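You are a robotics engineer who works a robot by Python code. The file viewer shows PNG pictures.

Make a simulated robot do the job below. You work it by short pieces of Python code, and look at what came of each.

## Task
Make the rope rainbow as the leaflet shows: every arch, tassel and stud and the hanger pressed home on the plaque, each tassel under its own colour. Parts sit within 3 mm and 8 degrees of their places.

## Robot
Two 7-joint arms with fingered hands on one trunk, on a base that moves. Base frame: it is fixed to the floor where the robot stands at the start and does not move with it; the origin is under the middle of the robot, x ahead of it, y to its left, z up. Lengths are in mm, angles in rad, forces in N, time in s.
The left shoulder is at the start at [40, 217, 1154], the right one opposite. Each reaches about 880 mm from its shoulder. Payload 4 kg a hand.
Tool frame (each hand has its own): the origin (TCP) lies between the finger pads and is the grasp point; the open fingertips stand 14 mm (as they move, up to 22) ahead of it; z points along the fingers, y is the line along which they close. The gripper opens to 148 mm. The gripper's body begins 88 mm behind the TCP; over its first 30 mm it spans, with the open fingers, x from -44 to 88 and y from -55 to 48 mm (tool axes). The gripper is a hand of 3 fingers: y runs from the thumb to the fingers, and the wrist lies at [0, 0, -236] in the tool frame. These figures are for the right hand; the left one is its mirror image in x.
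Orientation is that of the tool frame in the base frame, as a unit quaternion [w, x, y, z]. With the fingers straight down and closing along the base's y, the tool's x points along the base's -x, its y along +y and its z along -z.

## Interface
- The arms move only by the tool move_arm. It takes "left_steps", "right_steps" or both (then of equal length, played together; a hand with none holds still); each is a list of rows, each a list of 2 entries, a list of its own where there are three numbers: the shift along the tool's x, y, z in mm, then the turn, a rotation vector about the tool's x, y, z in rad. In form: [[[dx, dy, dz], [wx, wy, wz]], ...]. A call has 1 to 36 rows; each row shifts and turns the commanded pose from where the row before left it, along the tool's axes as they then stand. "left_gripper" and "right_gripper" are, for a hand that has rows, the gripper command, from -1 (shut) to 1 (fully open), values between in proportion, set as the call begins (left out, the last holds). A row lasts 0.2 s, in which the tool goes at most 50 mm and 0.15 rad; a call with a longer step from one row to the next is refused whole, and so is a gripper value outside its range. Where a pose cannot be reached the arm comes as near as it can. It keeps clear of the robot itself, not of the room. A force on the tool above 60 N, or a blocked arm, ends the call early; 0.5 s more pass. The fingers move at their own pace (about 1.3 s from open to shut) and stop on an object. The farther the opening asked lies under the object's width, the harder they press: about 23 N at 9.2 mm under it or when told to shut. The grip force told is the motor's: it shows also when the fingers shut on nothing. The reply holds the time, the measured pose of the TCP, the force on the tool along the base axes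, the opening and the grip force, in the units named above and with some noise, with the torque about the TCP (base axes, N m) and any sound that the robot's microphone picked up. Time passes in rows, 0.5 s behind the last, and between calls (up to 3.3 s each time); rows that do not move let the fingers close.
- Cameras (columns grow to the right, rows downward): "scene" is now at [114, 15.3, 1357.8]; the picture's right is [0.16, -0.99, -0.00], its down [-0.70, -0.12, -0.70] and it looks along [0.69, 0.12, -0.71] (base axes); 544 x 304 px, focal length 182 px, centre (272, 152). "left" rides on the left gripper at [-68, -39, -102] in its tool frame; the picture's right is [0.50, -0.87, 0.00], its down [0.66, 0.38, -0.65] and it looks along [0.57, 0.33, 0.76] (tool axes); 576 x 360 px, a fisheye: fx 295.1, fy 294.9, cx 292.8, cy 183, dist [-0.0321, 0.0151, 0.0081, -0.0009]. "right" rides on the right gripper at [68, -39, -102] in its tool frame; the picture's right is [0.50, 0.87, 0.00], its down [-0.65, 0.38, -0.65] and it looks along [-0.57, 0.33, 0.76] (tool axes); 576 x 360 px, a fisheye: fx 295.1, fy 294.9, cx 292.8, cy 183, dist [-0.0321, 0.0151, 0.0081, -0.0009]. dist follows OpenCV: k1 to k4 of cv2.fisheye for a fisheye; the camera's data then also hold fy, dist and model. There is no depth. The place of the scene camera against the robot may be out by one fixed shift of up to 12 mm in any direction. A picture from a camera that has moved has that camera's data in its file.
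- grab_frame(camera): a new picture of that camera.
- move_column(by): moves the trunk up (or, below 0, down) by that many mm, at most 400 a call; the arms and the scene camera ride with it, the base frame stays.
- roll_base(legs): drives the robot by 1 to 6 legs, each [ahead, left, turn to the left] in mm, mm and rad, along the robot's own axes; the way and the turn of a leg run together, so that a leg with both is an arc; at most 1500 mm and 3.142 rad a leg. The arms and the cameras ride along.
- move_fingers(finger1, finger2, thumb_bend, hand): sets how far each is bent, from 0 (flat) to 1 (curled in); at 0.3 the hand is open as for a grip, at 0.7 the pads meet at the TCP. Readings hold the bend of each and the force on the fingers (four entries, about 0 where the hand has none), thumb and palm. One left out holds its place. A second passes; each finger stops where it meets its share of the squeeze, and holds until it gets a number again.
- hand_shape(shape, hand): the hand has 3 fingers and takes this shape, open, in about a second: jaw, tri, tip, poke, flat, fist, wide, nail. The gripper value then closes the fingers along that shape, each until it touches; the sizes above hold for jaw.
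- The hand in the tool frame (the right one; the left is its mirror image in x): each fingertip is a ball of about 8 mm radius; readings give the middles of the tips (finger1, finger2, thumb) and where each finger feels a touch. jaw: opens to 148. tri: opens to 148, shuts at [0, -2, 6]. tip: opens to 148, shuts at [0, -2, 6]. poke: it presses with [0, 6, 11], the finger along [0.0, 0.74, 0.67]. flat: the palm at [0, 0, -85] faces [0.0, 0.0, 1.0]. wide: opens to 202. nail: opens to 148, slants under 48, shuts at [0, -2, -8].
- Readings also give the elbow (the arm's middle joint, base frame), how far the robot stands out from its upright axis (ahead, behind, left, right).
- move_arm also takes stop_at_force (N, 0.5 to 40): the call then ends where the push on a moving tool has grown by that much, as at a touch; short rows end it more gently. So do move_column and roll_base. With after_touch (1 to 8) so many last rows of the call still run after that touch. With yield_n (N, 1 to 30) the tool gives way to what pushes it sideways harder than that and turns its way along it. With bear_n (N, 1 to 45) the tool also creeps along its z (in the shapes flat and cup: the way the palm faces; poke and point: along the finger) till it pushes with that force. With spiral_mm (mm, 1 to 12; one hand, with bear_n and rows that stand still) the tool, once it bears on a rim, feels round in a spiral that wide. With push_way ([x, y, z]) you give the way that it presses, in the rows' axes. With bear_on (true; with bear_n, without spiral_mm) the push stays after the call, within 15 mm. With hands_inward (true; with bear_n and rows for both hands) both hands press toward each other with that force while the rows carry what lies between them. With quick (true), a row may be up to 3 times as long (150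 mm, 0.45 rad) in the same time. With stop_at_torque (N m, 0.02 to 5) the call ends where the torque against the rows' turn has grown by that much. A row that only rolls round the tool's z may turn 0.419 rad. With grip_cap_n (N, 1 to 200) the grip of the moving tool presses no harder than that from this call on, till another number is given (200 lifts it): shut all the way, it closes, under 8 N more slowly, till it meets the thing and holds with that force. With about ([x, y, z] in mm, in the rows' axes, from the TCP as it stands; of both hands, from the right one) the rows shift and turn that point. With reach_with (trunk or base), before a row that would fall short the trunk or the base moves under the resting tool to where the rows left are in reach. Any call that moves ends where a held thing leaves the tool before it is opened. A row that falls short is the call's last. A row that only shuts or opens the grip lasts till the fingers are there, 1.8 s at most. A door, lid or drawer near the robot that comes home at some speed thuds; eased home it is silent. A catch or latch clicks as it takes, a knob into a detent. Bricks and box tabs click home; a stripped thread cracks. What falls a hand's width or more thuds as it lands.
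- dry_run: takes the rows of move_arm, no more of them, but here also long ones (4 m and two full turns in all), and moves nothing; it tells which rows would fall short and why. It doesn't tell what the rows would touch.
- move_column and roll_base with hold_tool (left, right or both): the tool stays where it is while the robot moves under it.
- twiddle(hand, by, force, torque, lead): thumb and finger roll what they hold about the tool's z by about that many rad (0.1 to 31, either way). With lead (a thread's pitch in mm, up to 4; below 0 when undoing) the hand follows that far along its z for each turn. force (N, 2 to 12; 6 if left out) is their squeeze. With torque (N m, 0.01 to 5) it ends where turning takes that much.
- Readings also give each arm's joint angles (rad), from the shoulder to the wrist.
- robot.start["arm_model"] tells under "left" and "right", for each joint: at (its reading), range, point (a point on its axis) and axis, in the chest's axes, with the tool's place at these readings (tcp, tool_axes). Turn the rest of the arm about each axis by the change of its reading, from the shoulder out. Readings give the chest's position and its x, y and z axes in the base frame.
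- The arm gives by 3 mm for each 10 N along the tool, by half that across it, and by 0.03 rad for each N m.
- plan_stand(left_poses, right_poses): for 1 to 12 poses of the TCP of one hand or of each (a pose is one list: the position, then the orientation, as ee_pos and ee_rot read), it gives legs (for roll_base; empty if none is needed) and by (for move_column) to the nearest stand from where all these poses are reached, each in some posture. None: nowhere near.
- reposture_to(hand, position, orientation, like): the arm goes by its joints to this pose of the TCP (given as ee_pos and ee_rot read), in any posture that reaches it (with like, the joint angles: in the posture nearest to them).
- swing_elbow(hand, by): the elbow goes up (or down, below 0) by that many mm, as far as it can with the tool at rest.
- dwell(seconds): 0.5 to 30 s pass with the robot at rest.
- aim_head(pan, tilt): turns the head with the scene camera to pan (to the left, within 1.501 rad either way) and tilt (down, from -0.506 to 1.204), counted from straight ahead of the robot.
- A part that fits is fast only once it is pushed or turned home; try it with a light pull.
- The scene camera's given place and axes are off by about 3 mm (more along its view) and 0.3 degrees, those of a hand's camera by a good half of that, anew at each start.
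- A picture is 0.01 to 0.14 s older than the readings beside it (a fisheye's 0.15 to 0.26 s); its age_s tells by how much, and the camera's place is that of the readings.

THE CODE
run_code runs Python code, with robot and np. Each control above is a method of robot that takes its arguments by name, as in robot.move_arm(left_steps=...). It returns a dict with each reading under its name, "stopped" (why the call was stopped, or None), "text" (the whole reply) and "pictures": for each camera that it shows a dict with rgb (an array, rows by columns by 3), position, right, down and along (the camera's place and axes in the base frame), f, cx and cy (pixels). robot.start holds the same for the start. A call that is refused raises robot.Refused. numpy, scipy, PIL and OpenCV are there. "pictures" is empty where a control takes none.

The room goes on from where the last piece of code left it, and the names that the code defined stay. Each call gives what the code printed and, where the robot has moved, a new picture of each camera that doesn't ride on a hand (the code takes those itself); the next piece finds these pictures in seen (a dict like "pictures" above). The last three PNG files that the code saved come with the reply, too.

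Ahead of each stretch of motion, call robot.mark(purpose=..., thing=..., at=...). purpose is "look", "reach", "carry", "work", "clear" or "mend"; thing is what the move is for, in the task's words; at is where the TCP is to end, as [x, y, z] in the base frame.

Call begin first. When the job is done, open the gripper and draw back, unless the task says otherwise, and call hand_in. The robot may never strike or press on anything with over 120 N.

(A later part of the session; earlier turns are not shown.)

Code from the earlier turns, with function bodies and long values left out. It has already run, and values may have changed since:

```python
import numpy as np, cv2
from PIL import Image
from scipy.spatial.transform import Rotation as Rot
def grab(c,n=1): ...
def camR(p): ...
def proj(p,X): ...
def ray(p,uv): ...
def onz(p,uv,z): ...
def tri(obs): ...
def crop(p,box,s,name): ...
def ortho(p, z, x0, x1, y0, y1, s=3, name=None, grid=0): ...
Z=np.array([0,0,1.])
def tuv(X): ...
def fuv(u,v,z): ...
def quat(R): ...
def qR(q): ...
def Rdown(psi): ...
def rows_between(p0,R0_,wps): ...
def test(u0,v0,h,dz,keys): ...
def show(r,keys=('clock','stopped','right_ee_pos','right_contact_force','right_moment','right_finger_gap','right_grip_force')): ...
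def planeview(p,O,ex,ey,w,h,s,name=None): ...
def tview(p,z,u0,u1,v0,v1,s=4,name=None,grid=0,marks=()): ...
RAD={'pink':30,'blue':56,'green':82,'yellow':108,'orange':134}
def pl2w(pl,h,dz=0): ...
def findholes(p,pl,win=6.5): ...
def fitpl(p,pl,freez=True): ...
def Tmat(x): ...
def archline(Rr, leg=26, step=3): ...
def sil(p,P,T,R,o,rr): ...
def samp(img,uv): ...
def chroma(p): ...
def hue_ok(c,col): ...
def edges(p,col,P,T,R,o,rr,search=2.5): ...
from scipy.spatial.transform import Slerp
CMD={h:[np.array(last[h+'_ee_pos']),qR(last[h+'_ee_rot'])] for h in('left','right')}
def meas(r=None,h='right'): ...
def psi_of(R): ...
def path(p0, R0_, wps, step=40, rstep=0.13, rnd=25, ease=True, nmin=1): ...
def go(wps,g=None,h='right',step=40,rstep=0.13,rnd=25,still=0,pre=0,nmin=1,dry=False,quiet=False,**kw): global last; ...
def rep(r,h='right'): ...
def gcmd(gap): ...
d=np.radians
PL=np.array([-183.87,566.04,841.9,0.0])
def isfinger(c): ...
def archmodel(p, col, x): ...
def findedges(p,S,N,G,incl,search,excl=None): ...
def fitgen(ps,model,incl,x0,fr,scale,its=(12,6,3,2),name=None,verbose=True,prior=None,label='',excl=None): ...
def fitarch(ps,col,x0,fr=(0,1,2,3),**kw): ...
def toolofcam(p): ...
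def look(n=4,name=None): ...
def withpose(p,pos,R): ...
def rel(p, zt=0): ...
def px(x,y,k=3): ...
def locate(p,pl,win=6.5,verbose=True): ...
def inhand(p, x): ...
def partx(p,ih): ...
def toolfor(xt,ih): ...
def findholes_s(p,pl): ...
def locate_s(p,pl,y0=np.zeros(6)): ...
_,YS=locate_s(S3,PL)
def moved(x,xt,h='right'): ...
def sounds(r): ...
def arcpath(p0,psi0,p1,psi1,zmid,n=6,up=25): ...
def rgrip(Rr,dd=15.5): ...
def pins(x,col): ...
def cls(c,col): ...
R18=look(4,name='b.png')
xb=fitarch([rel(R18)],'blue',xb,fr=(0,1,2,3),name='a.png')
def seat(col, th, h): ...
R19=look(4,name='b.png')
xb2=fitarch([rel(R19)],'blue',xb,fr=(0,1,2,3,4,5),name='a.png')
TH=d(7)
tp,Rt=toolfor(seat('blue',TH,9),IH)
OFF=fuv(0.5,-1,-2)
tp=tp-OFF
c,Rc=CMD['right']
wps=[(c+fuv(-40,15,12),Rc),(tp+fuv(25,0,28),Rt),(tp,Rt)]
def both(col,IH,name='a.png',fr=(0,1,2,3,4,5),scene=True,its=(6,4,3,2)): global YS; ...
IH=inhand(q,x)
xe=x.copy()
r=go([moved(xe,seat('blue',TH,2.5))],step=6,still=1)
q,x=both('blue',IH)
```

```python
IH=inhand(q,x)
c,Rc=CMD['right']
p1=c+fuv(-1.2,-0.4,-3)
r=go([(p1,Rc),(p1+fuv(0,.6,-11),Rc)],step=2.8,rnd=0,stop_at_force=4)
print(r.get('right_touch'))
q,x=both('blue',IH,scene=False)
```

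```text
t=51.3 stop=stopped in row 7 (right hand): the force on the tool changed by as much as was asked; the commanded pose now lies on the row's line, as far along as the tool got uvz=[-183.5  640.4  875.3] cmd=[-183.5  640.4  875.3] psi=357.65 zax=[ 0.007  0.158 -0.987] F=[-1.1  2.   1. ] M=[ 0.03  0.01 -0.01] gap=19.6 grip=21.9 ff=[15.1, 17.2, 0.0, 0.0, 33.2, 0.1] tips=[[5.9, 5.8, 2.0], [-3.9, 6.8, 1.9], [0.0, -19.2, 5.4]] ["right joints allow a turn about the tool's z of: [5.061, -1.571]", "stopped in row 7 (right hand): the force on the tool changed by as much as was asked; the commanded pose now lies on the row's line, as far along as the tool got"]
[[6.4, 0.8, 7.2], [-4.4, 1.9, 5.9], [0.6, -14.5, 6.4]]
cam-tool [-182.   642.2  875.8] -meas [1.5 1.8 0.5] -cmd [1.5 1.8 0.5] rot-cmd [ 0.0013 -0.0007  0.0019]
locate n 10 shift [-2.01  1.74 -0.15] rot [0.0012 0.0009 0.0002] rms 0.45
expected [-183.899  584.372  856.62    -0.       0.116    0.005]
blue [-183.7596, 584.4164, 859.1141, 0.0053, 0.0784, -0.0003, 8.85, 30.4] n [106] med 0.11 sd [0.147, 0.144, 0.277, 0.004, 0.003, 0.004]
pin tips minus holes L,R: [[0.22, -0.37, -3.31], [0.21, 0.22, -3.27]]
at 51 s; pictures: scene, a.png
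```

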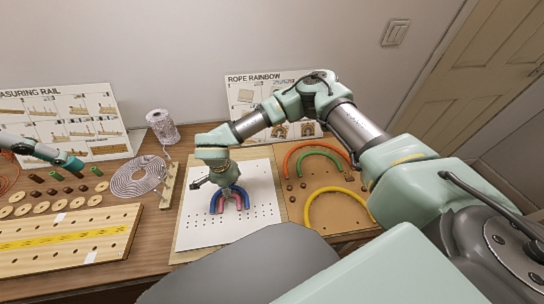

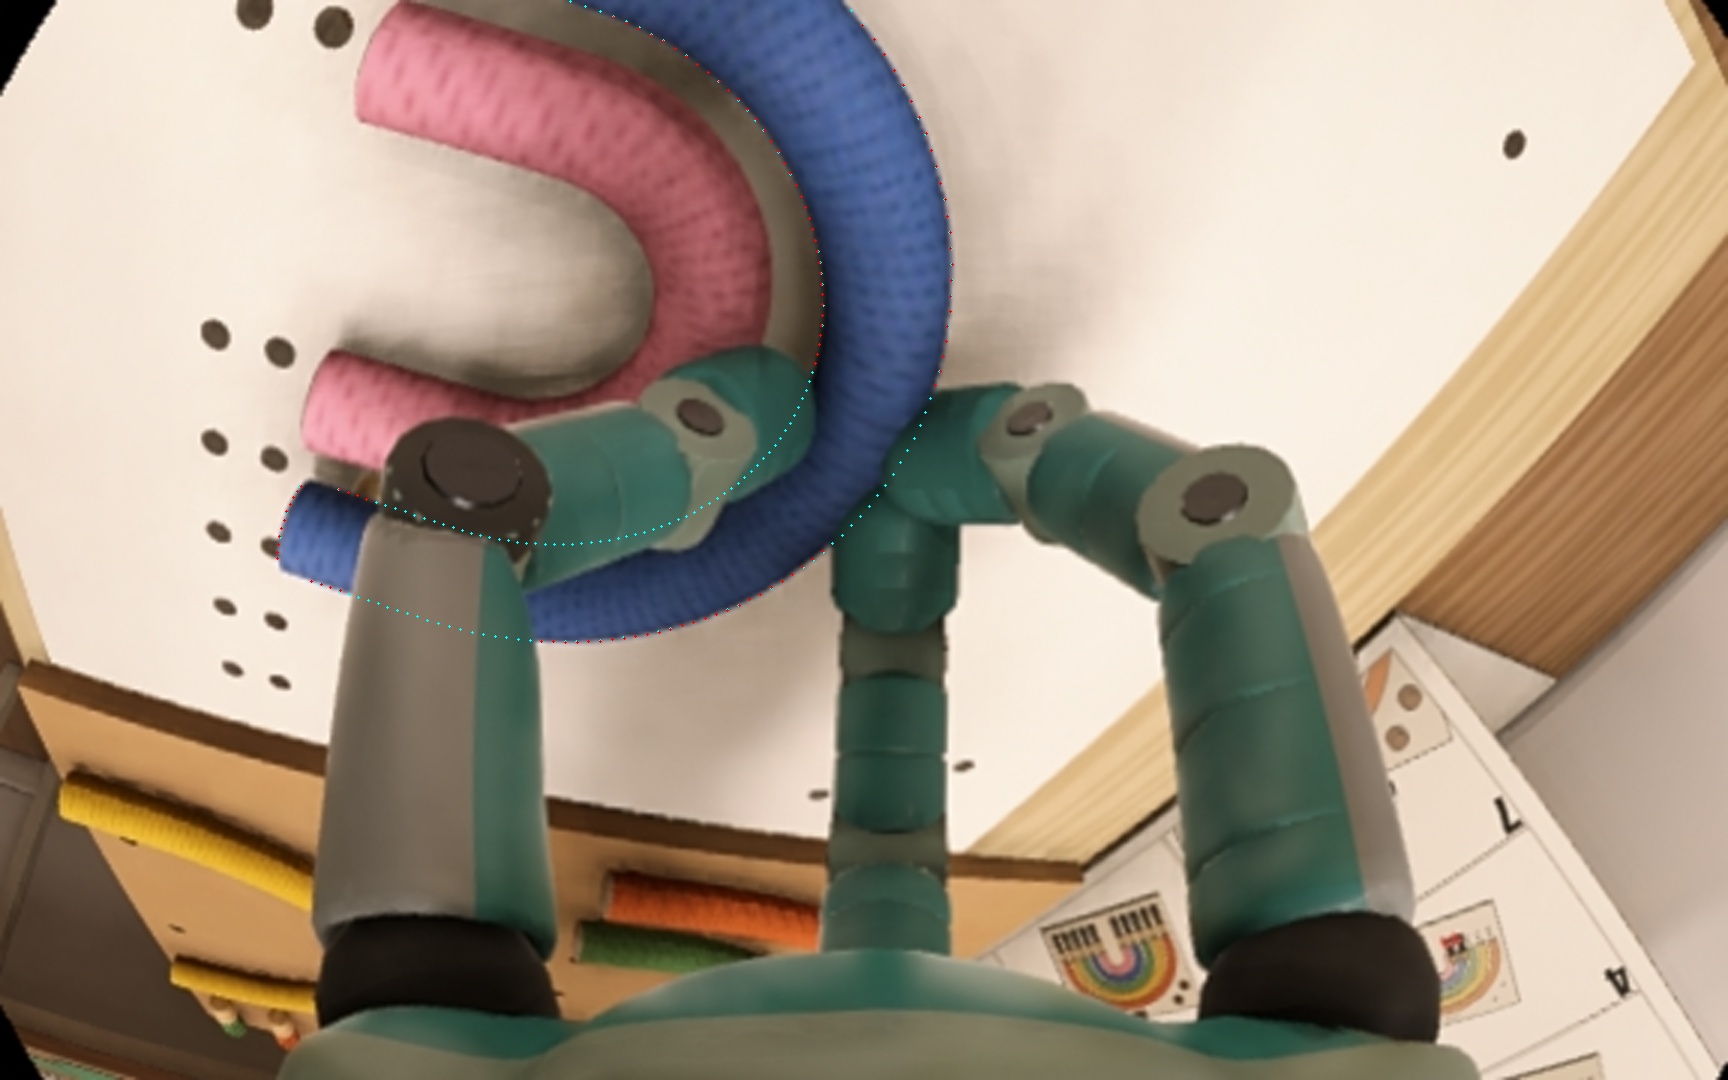

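```python
robot.mark(purpose='work',thing='blue arch',at=list(fuv(PL[0]+56,PL[1],879)))
c,Rc=CMD['right']
r=go([(c+fuv(0,2,1),Rc)],g=gcmd(32),still=1,quiet=True); rep(r)
r=go([(c+fuv(0,2,14),Rc),(fuv(PL[0]+8,630,897),Rdown(0))],step=14,rnd=8,still=0)
p=look(6,name='b.png'); q=locate(p,PL)
x=fitarch([q],'blue',[PL[0],PL[1]+20,853,0],fr=(0,1,2,3,4,5),its=(8,5,3,2)); pins(x,'blue')
x=fitarch([q],'blue',[PL[0],PL[1]+20,853,0],fr=(2,4,5),its=(8,5,3,2)); pins(x,'blue')
```

```text
t=52.3 stop=None uvz=[-183.1  644.3  877.7] cmd=[-183.5  642.4  876.3] psi=357.64 zax=[ 0.005  0.159 -0.987] F=[-1.4  2.   3.3] M=[-0.03 -0.01 -0.02] gap=32.6 grip=0.1 ff=[0.0, 0.1, 0.0, 0.0, 7.4, 0.0] tips=[[16.2, 10.2, 4.8], [-16.2, 10.8, 3.7], [-0.2, -22.7, 4.4]] ["right joints allow a turn about the tool's z of: [5.061, -1.571]"]
t=53.6 stop=None uvz=[-174.2  629.1  896.3] cmd=[-175.9  630.   897. ] psi=359.90 zax=[-0.003  0.008 -1.   ] F=[ 0.  -0.5  0.2] M=[-0.02 -0.03 -0.01] gap=32.6 grip=0.1 ff=[0.0, 0.1, 0.0, 0.1, 0.1, 0.0] tips=[[20.4, 11.5, 6.4], [-19.7, 12.3, 4.7], [-0.1, -24.6, 6.2]] ["right joints allow a turn about the tool's z of: [5.411, -1.222]"]
cam-tool [-174.7  629.9  896.4] -meas [-0.5  0.8  0.1] -cmd [ 1.2 -0.1 -0.6] rot-cmd [ 0.0099  0.0028 -0.0015]
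locate n 5 shift [-2.94  3.64 -0.49] rot [ 0.0102 -0.0013 -0.0028] rms 0.52
blue [-184.0175, 585.8545, 852.0976, 0.0069, -0.0059, 0.0131, 8.85, 30.4] n [122] med 0.08 sd [0.135, 0.16, 0.399, 0.005, 0.006, 0.006]
pin tips minus holes L,R: [[-0.25, -0.68, -7.95], [-0.26, 0.09, -9.42]]
blue [-183.87, 586.04, 851.814, 0.0, -0.0106, 0.0102, 8.85, 30.4] n [121] med 0.1 sd [0.296, 0.005, 0.005]
pin tips minus holes L,R: [[-0.19, -0.19, -8.3], [-0.2, -0.21, -9.45]]
at 54 s; pictures: scene, b.png
```

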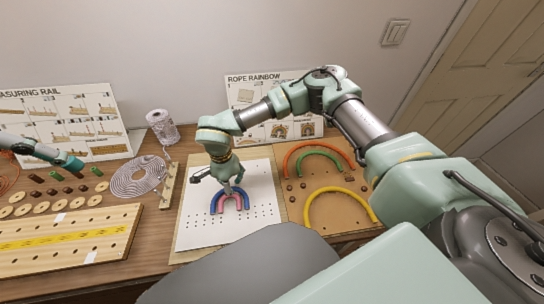

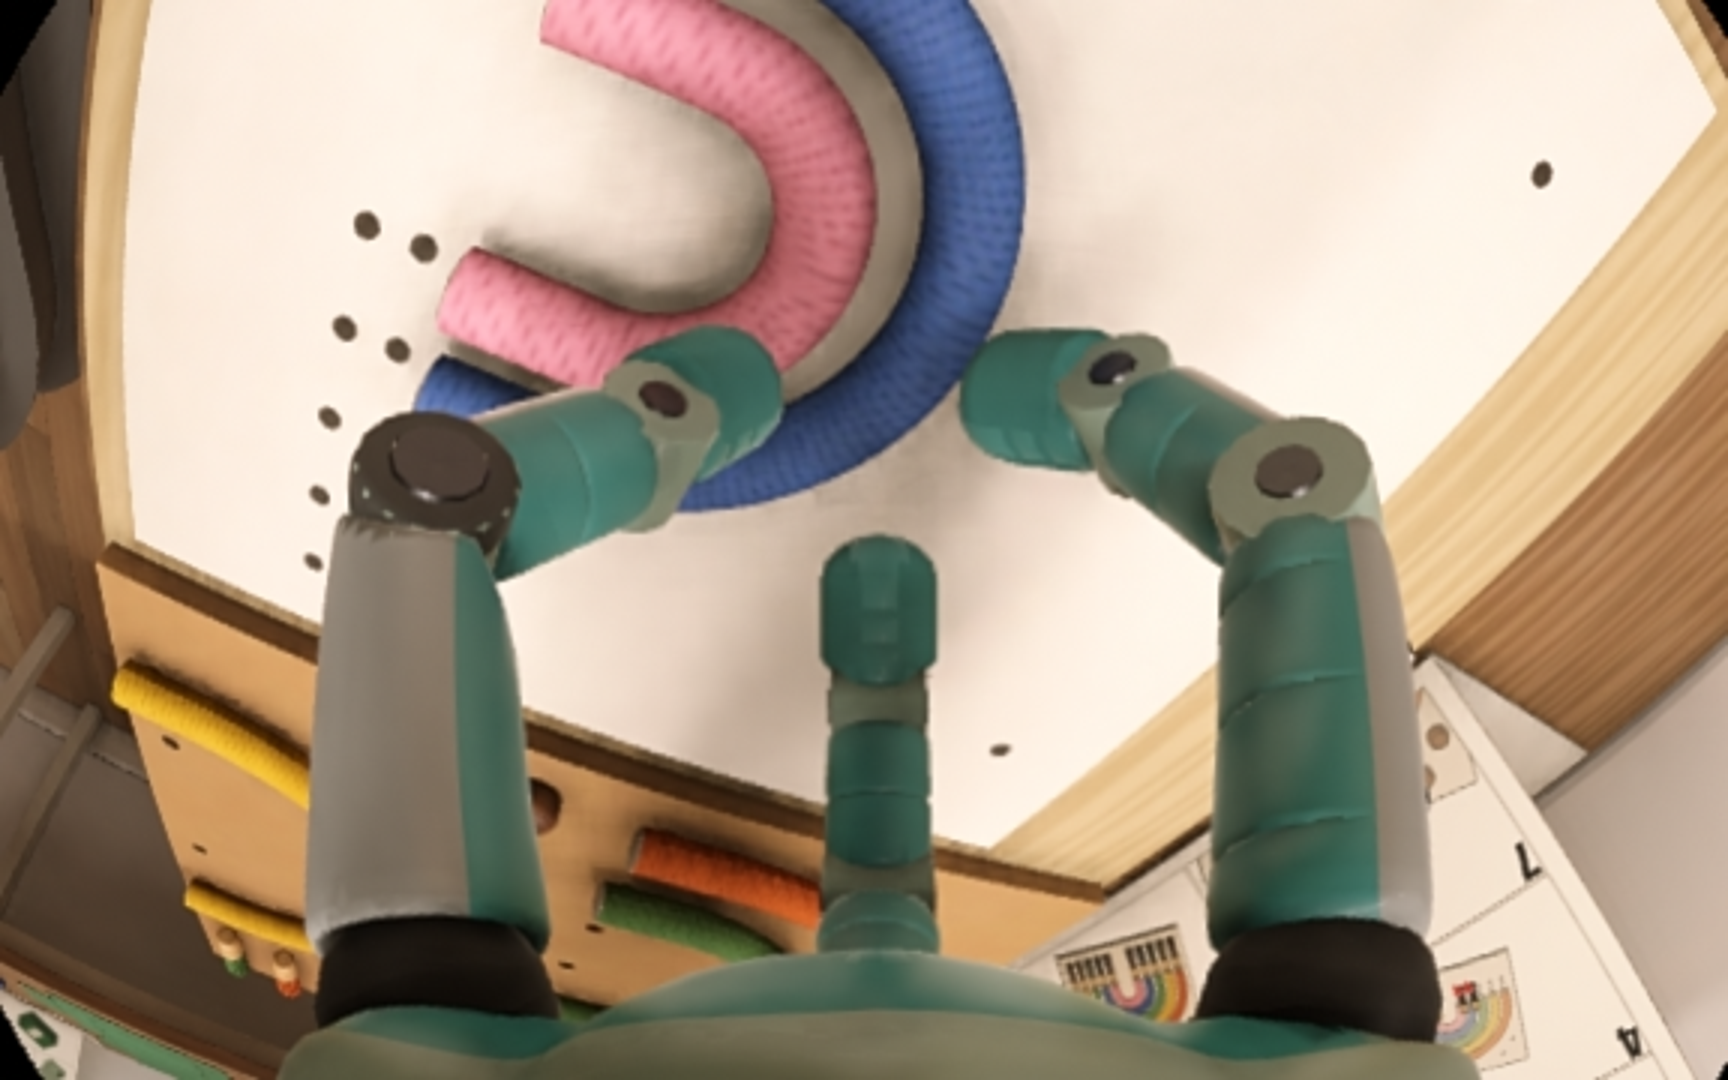

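```python
def press(u,v,Rp,ztop=885,F=26,via=None,depth=22,step=30,g=-1):
    P1=fuv(u,v,ztop)
    r=go((via or [])+[(P1+Z*5,Rp),(P1,Rp)],g=g,step=step,rnd=8,quiet=True); s=sounds(r)
    r=go([(P1-Z*depth,Rp)],step=4.5,rnd=0,stop_at_force=F,quiet=True)
    p,_=meas(r); print('press at',tuv(p).round(1),'F',tuv(r['right_contact_force']).round(1),'stopped' if r['stopped'] else 'not stopped',s,sounds(r),'t',r['clock'])
    return r
r=press(PL[0]+56,PL[1]+1,Rdown(0))
p=look(6,name='b.png'); q=locate(p,PL); print(tuv(toolofcam(q)[0]))
x=fitarch([q],'blue',[PL[0],PL[1]+20,852,0],fr=(2,4,5),its=(8,5,3,2)); pins(x,'blue')
```

```text
press at [-127.9  570.3  878.6] F [ 0.4 -0.3  3.1] stopped [] ['heard: snap'] t 56.6
cam-tool [-127.5  569.7  878.6] -meas [ 0.5 -0.6 -0. ] -cmd [ 0.5 -0.6 -0. ] rot-cmd [ 0.0024 -0.001  -0.0016]
locate n 6 shift [-1.53  0.94  0.85] rot [0.0032 0.002  0.0012] rms 0.42
[-129.25253132  571.08713168  879.41553853]
blue [-183.87, 586.04, 850.9702, 0.0, 0.0043, -0.0001, 8.85, 30.4] n [123] med 0.08 sd [0.149, 0.003, 0.002]
pin tips minus holes L,R: [[0.0, 0.08, -10.02], [0.0, 0.08, -10.01]]
at 57 s; pictures: scene, b.png
```

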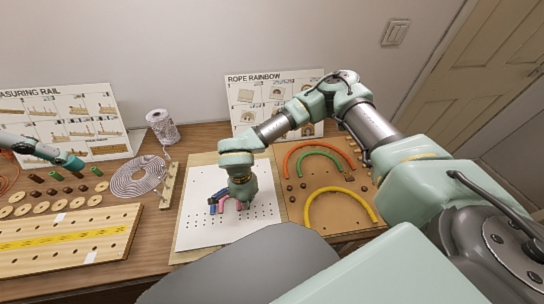

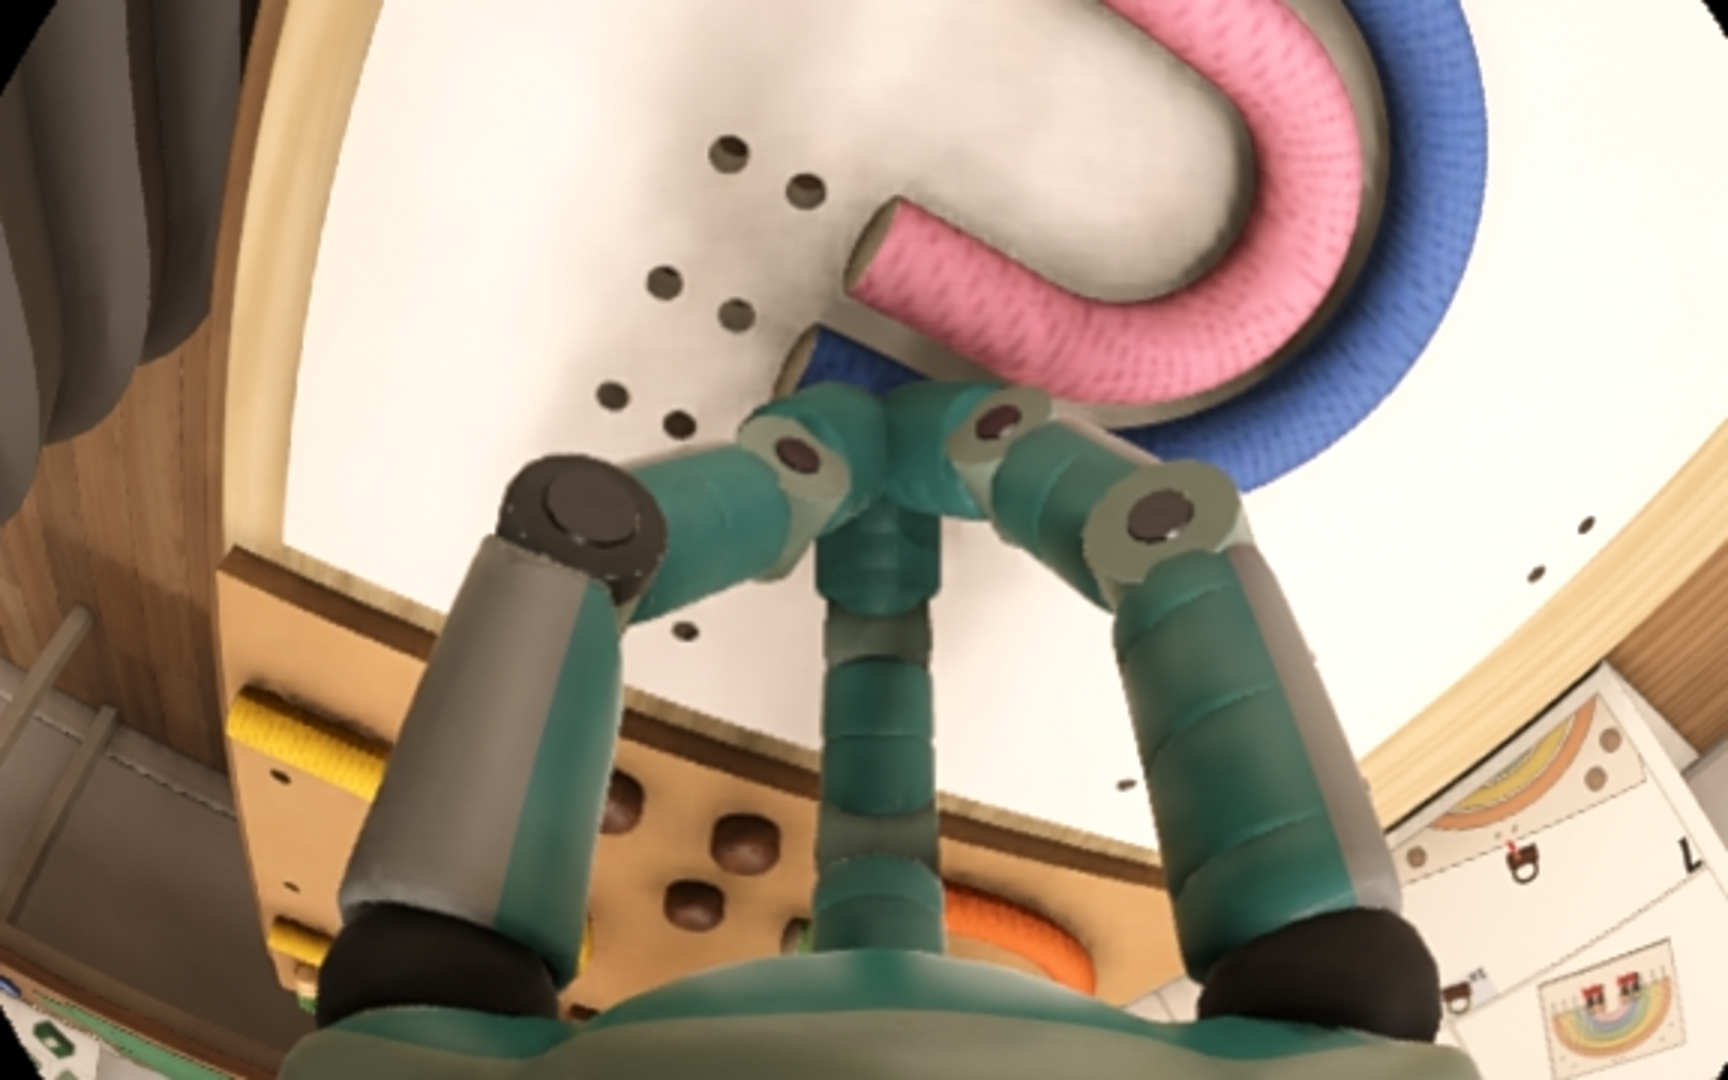

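```python
robot.mark(purpose='work',thing='blue arch',at=list(fuv(PL[0]-56,PL[1],879)))
c,Rc=CMD['right']
r=press(PL[0]-56+1,PL[1]+1,Rdown(0),via=[(c+fuv(-6,0,11),Rdown(0))],F=28,ztop=884)
p=look(6,name='b.png'); q=locate(p,PL); print(tuv(toolofcam(q)[0]))
x=fitarch([q],'blue',[PL[0],PL[1]+20,852,0],fr=(2,4,5),its=(8,5,3,2)); pins(x,'blue')
```

```text
press at [-238.8  563.8  878.5] F [ 0.8 -0.9  3.5] stopped [] [] t 60.2
cam-tool [-237.3  563.3  879.1] -meas [ 1.4 -0.5  0.6] -cmd [ 1.4 -0.5  0.6] rot-cmd [ 0.0036 -0.0019  0.    ]
locate n 11 shift [-2.4   3.89  0.21] rot [-0.0009  0.0011  0.0012] rms 0.47
[-239.89490681  567.21867836  879.24750908]
blue [-183.87, 586.04, 850.8687, 0.0, -0.0012, -0.0035, 8.85, 30.4] n [105] med 0.14 sd [0.119, 0.002, 0.002]
pin tips minus holes L,R: [[0.07, -0.02, -10.2], [0.07, -0.02, -9.81]]
at 60 s; pictures: scene, b.png
```

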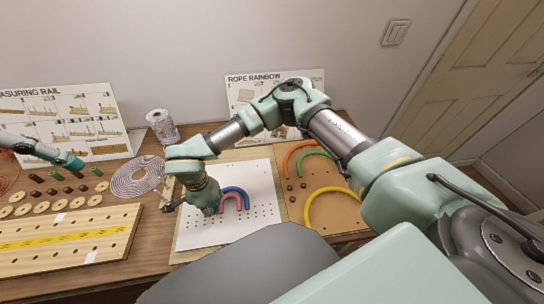

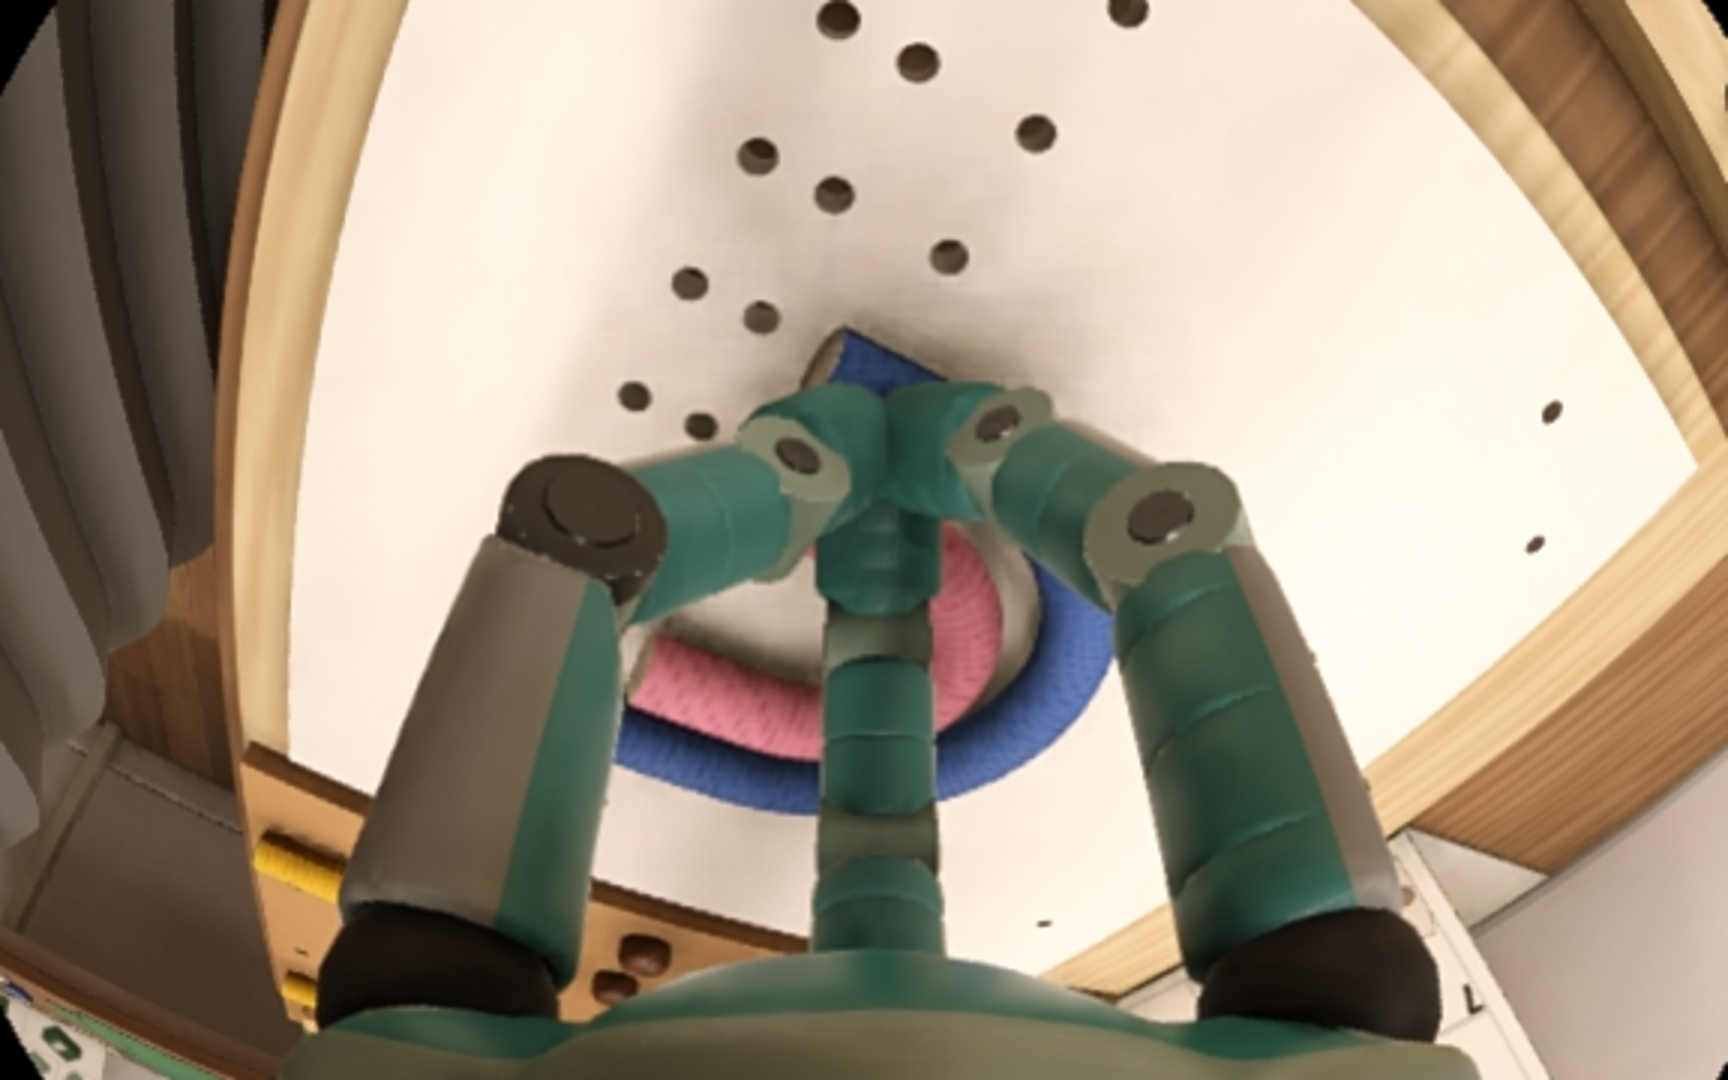

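```python
def reach_arch(col,v0,via=()):
    c,Rc=CMD['right']; R0_=Rdown(0.003)
    hov=fuv(162.3,v0+rgrip(RAD[col])[0],890)
    robot.mark(purpose='reach',thing=col+' arch',at=list(hov-Z*30))
    wps=[(c+Z*25+(hov-c)*.06,R0_)]+list(via)+[(hov+Z*18-(hov-c)*.1,R0_),(hov,R0_)]
    go(wps,step=42,dry=True)
    r=go(wps,g=gcmd(38),step=42,rnd=25,still=1)
    p=look(6)
    x=fitarch([p],col,[164.3,v0,847,0],fr=(0,1,2),name='a.png')
    x=fitarch([p],col,[164.3,v0,847,0],fr=(0,1))
    return p,x
p,xg=reach_arch('green',683.3)
```

```text
13 every row is in reach
right fingertips at the last pose, as now bent (base frame): [[784.0, 83.0, 884.0], [787.0, 74.0, 884.0], [777.0, 77.0, 884.0]]
t=64.0 stop=None uvz=[165.1 766.6 889.6] cmd=[162.3 769.5 890. ] psi=359.96 zax=[ 0.001 -0.004 -1.   ] F=[-0.6  0.1 -0.3] M=[ 0.02 -0.01 -0.02] gap=37.4 grip=0.2 ff=[0.0, 0.0, 0.0, 0.1, 0.0, 0.1] tips=[[23.2, 14.2, 6.0], [-23.4, 13.8, 5.3], [0.4, -26.8, 6.6]] ["right joints allow a turn about the tool's z of: [5.934, -0.175]"]
cam-tool [166.  766.7 891.8] -meas [0.9 0.1 2.2] -cmd [ 3.7 -2.8  1.8] rot-cmd [-0.0045 -0.0039 -0.0047]
green [164.2147, 682.1512, 849.5296, 0.0, 0.0, 0.0, 8.85, 30.4] n [142] med 0.25 sd [0.196, 0.096, 0.253]
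green [165.8179, 682.9802, 847.0, 0.0, 0.0, 0.0, 8.85, 30.4] n [140] med 0.52 sd [0.121, 0.06]
at 64 s; pictures: scene, a.png
```

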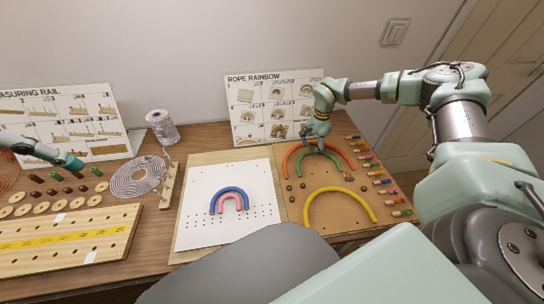

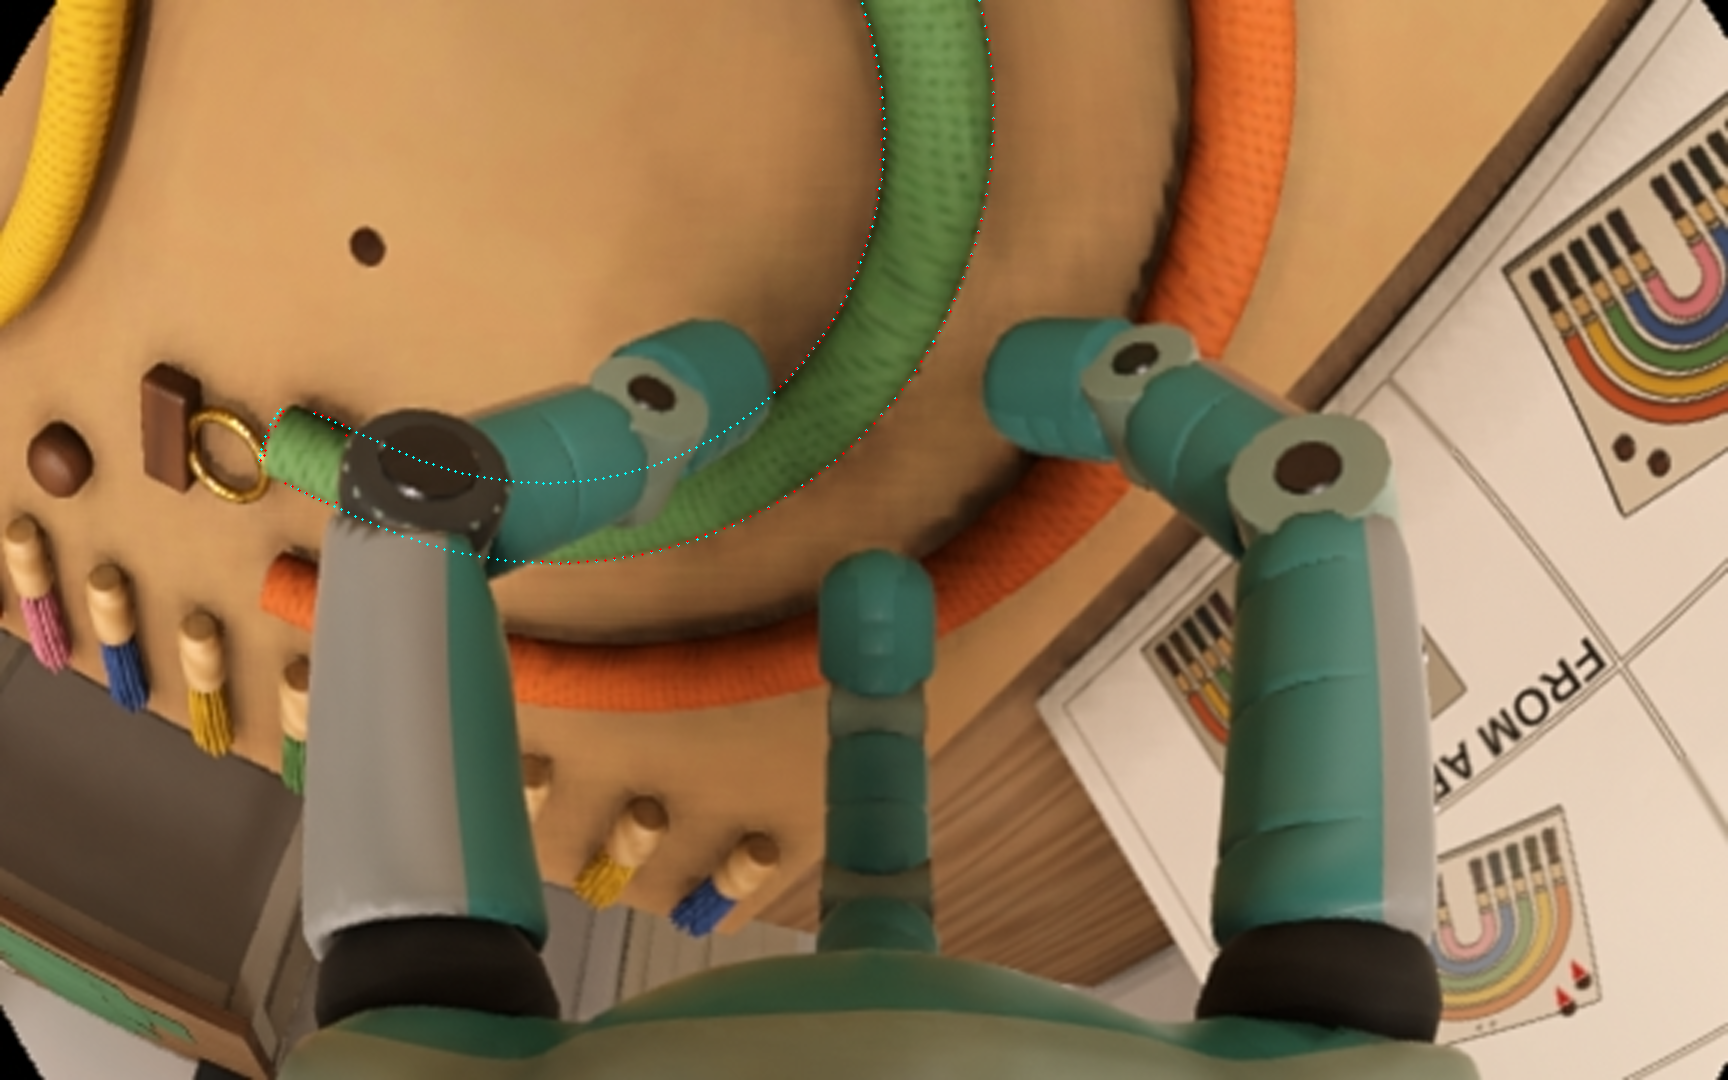

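```python
def pick_arch(col,p,x,dz=-12.5):
    global IH
    rel0=x[:3]-tuv(toolofcam(p)[0]); want=np.array([1.5,-rgrip(RAD[col])[0]-0.8,dz]); dl=fuv(*(rel0-want)); print('delta',tuv(dl).round(1))
    c,Rc=CMD['right']
    r=go([(c+dl*[1,1,.45],Rc),(c+dl,Rc)],step=14,rnd=5)
    r=go([CMD['right']],g=-1,grip_cap_n=22)
    print(r.get('right_touch'))
    p=look(4); xb=fitarch([rel(p)],col,[*want,0],fr=(0,1,2))
    robot.mark(purpose='carry',thing=col+' arch',at=list(fuv(PL[0],PL[1]+24+RAD[col],875)))
    c,Rc=CMD['right']
    r=go([(c+Z*13,Rc),(c+Z*42,Rc)],step=11,rnd=0,still=1)
    p=look(6); xb2=fitarch([rel(p)],col,xb,fr=(0,1,2,3,4,5),name='a.png',its=(16,10,6,3,2)); print(r.get('right_touch'))
    IH=inhand(rel(p),xb2); return xb2
xg=fitarch([p],'green',[164.3,683.3,847,0],fr=(0,1,2))
xg2=pick_arch('green',p,xg)
```

```text
green [164.2147, 682.1512, 849.5296, 0.0, 0.0, 0.0, 8.85, 30.4] n [142] med 0.25 sd [0.196, 0.096, 0.253]
delta [ -3.3   2.4 -29.8]
t=65.2 stop=None uvz=[161.3 771.  860. ] cmd=[159.  771.9 860.2] psi=359.90 zax=[ 0.002 -0.003 -1.   ] F=[-1.2 -0.2  0.3] M=[0. 0. 0.] gap=37.4 grip=0.0 ff=[0.1, 0.0, 0.0, 0.0, 0.0, 0.0] tips=[[23.2, 14.2, 6.0], [-23.4, 13.8, 5.3], [0.4, -26.8, 6.6]] ["right joints allow a turn about the tool's z of: [5.934, -0.349]"]
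t=66.8 stop=None uvz=[161.7 770.7 859.9] cmd=[159.  771.9 860.2] psi=359.90 zax=[ 0.004 -0.009 -1.   ] F=[ 0.8 -0.9  0.5] M=[-0.09 -0.    0.04] gap=18.4 grip=21.7 ff=[13.3, 13.4, 0.0, 0.0, 24.7, 0.0] tips=[[7.6, 8.0, 2.6], [-6.8, 8.2, 2.9], [0.2, -18.3, 6.3]] ["right joints allow a turn about the tool's z of: [5.934, -0.349]"]
[[6.3, 2.9, 4.3], [-6.1, 4.2, 3.5], [0.6, -13.1, 5.9]]
cam-tool [162.  770.4 860.6] -meas [ 0.3 -0.3  0.7] -cmd [ 2.9 -1.5  0.4] rot-cmd [-0.0062 -0.0053 -0.0043]
green [3.2443, -85.2603, -11.3128, 0.0, 0.0, 0.0, 8.85, 30.4] n [134] med 0.52 sd [0.183, 0.114, 0.233]
t=68.6 stop=None uvz=[160.6 770.3 903.6] cmd=[159.  771.9 902.2] psi=0.06 zax=[ 0.001 -0.004 -1.   ] F=[-0.1  0.3 -0.5] M=[ 0.01  0.01 -0.01] gap=17.1 grip=22.1 ff=[14.7, 14.7, 0.0, 0.0, 26.9, 0.0] tips=[[7.1, 3.9, 3.5], [-8.6, 4.1, 2.2], [0.1, -21.4, 7.5]] ["right joints allow a turn about the tool's z of: [5.934, -0.175]"]
cam-tool [162.3 771.4 903.4] -meas [ 1.7  1.1 -0.2] -cmd [ 3.3 -0.5  1.1] rot-cmd [-0.0014 -0.0034 -0.0046]
green [0.8717, -87.8201, -26.6054, -0.0042, 0.2031, 0.0171, 8.85, 30.4] n [126] med 0.1 sd [0.181, 0.1, 0.353, 0.003, 0.003, 0.004]
[[6.1, -0.5, 4.8], [-7.6, 0.1, 5.1], [1.5, -17.8, 6.6]]
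at 69 s; pictures: scene, a.png
```

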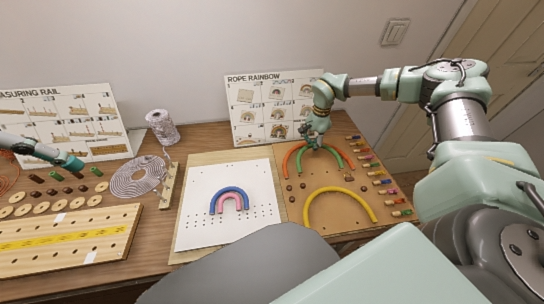

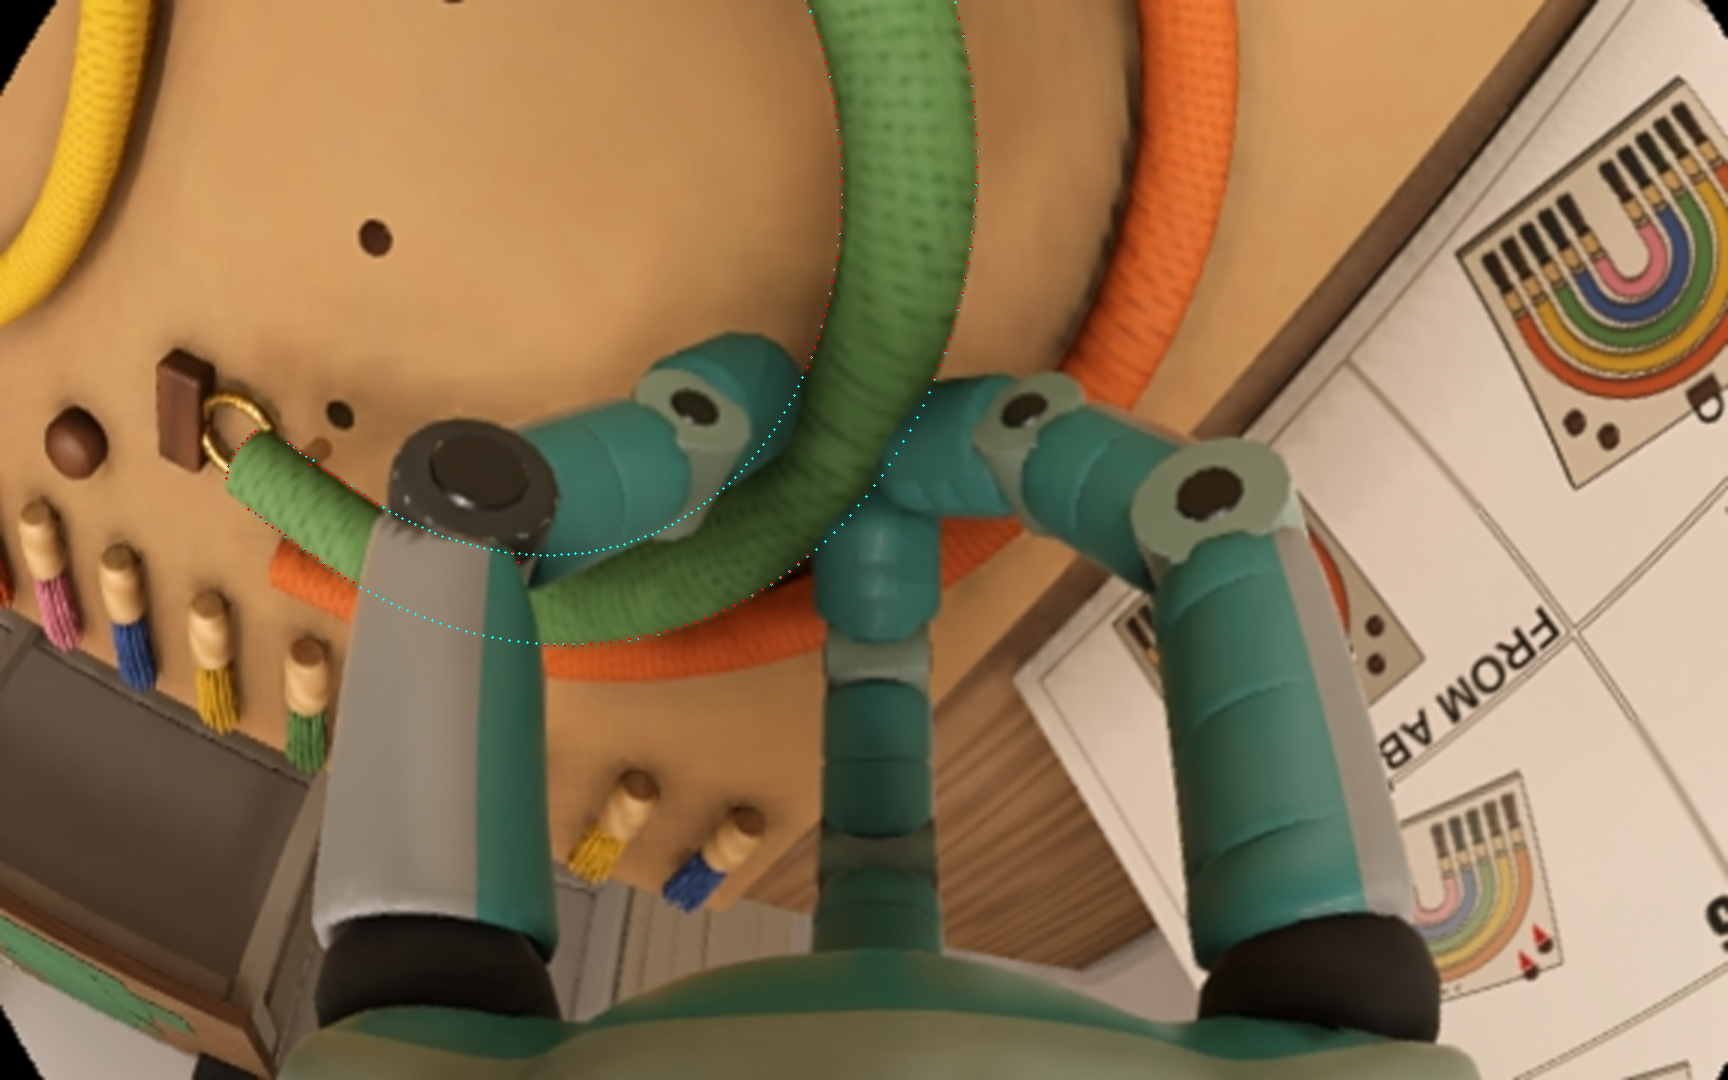

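```python
def carry_arch(col,TH,h=10,OFF=fuv(0.5,1.5,0),zc=28):
    tp,Rt=toolfor(seat(col,TH,h),IH); tp=tp-OFF
    c,Rc=CMD['right']; zt=max(c[2]+12,tp[2]+zc)
    a=c+(tp-c)*.04; a[2]=zt; b=tp+(c-tp)*.07; b[2]=zt
    Rm=Slerp([0,1],Rot.from_matrix([Rc,Rt]))(.6).as_matrix()
    wps=[(a,Rm),(b,Rt),(tp,Rt)]
    print(tuv(tp),zt); go(wps,step=30,dry=True)
    return go(wps,step=30,rstep=.08,rnd=18,still=2)
TH=d(6.5)
r=carry_arch('green',TH,h=12,OFF=fuv(2,0,0))
q,x=both('green',IH,its=(16,10,6,3,2))
```

```text
[-187.25047494  673.6075571   893.65871503] 921.6587150272665
14 every row is in reach
right fingertips at the last pose, as now bent (base frame): [[586.0, 390.0, 889.0], [590.0, 376.0, 891.0], [564.0, 376.0, 888.0]]
t=72.9 stop=None uvz=[-188.4  675.4  893.4] cmd=[-187.3  673.6  893.7] psi=0.02 zax=[ 0.024 -0.094 -0.995] F=[ 0.3 -0.6 -0.6] M=[-0.01 -0.02  0.  ] gap=17.1 grip=22.5 ff=[15.0, 14.4, 0.0, 0.0, 27.6, 0.0] tips=[[7.1, 3.9, 3.5], [-8.0, 4.3, 3.4], [0.1, -21.4, 7.5]] ["right joints allow a turn about the tool's z of: [5.585, -0.873]"]
cam-tool [-187.7  675.3  892. ] -meas [ 0.7 -0.1 -1.4] -cmd [-0.4  1.7 -1.6] rot-cmd [-0.0025 -0.0037 -0.0005]
locate n 6 shift [-3.31  2.88  0.95] rot [ 0.0001 -0.0023 -0.0017] rms 2.63
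expected [-189.41   588.147  874.783   -0.002    0.111   -0.006]
green [-189.5149, 588.4687, 874.8893, -0.0074, 0.1031, -0.0058, 8.85, 30.4] n [126] med 0.1 sd [0.184, 0.08, 0.348, 0.003, 0.003, 0.003]
pin tips minus holes L,R: [[-5.66, 5.15, 11.56], [-5.67, 3.83, 12.51]]
scene n 26 [-0.19  2.29 -8.48] [ 0.0013 -0.0034 -0.001 ] 0.53
green [-187.3604, 587.3193, 874.8893, -0.0178, 0.1031, -0.0058, 8.85, 30.4] n [288] med 0.14 sd [0.157, 0.302, 0.012]
pin tips minus holes L,R: [[-3.68, 4.85, 11.56], [-3.72, 1.83, 12.51]]
at 73 s; pictures: scene, a.png, s.png
```

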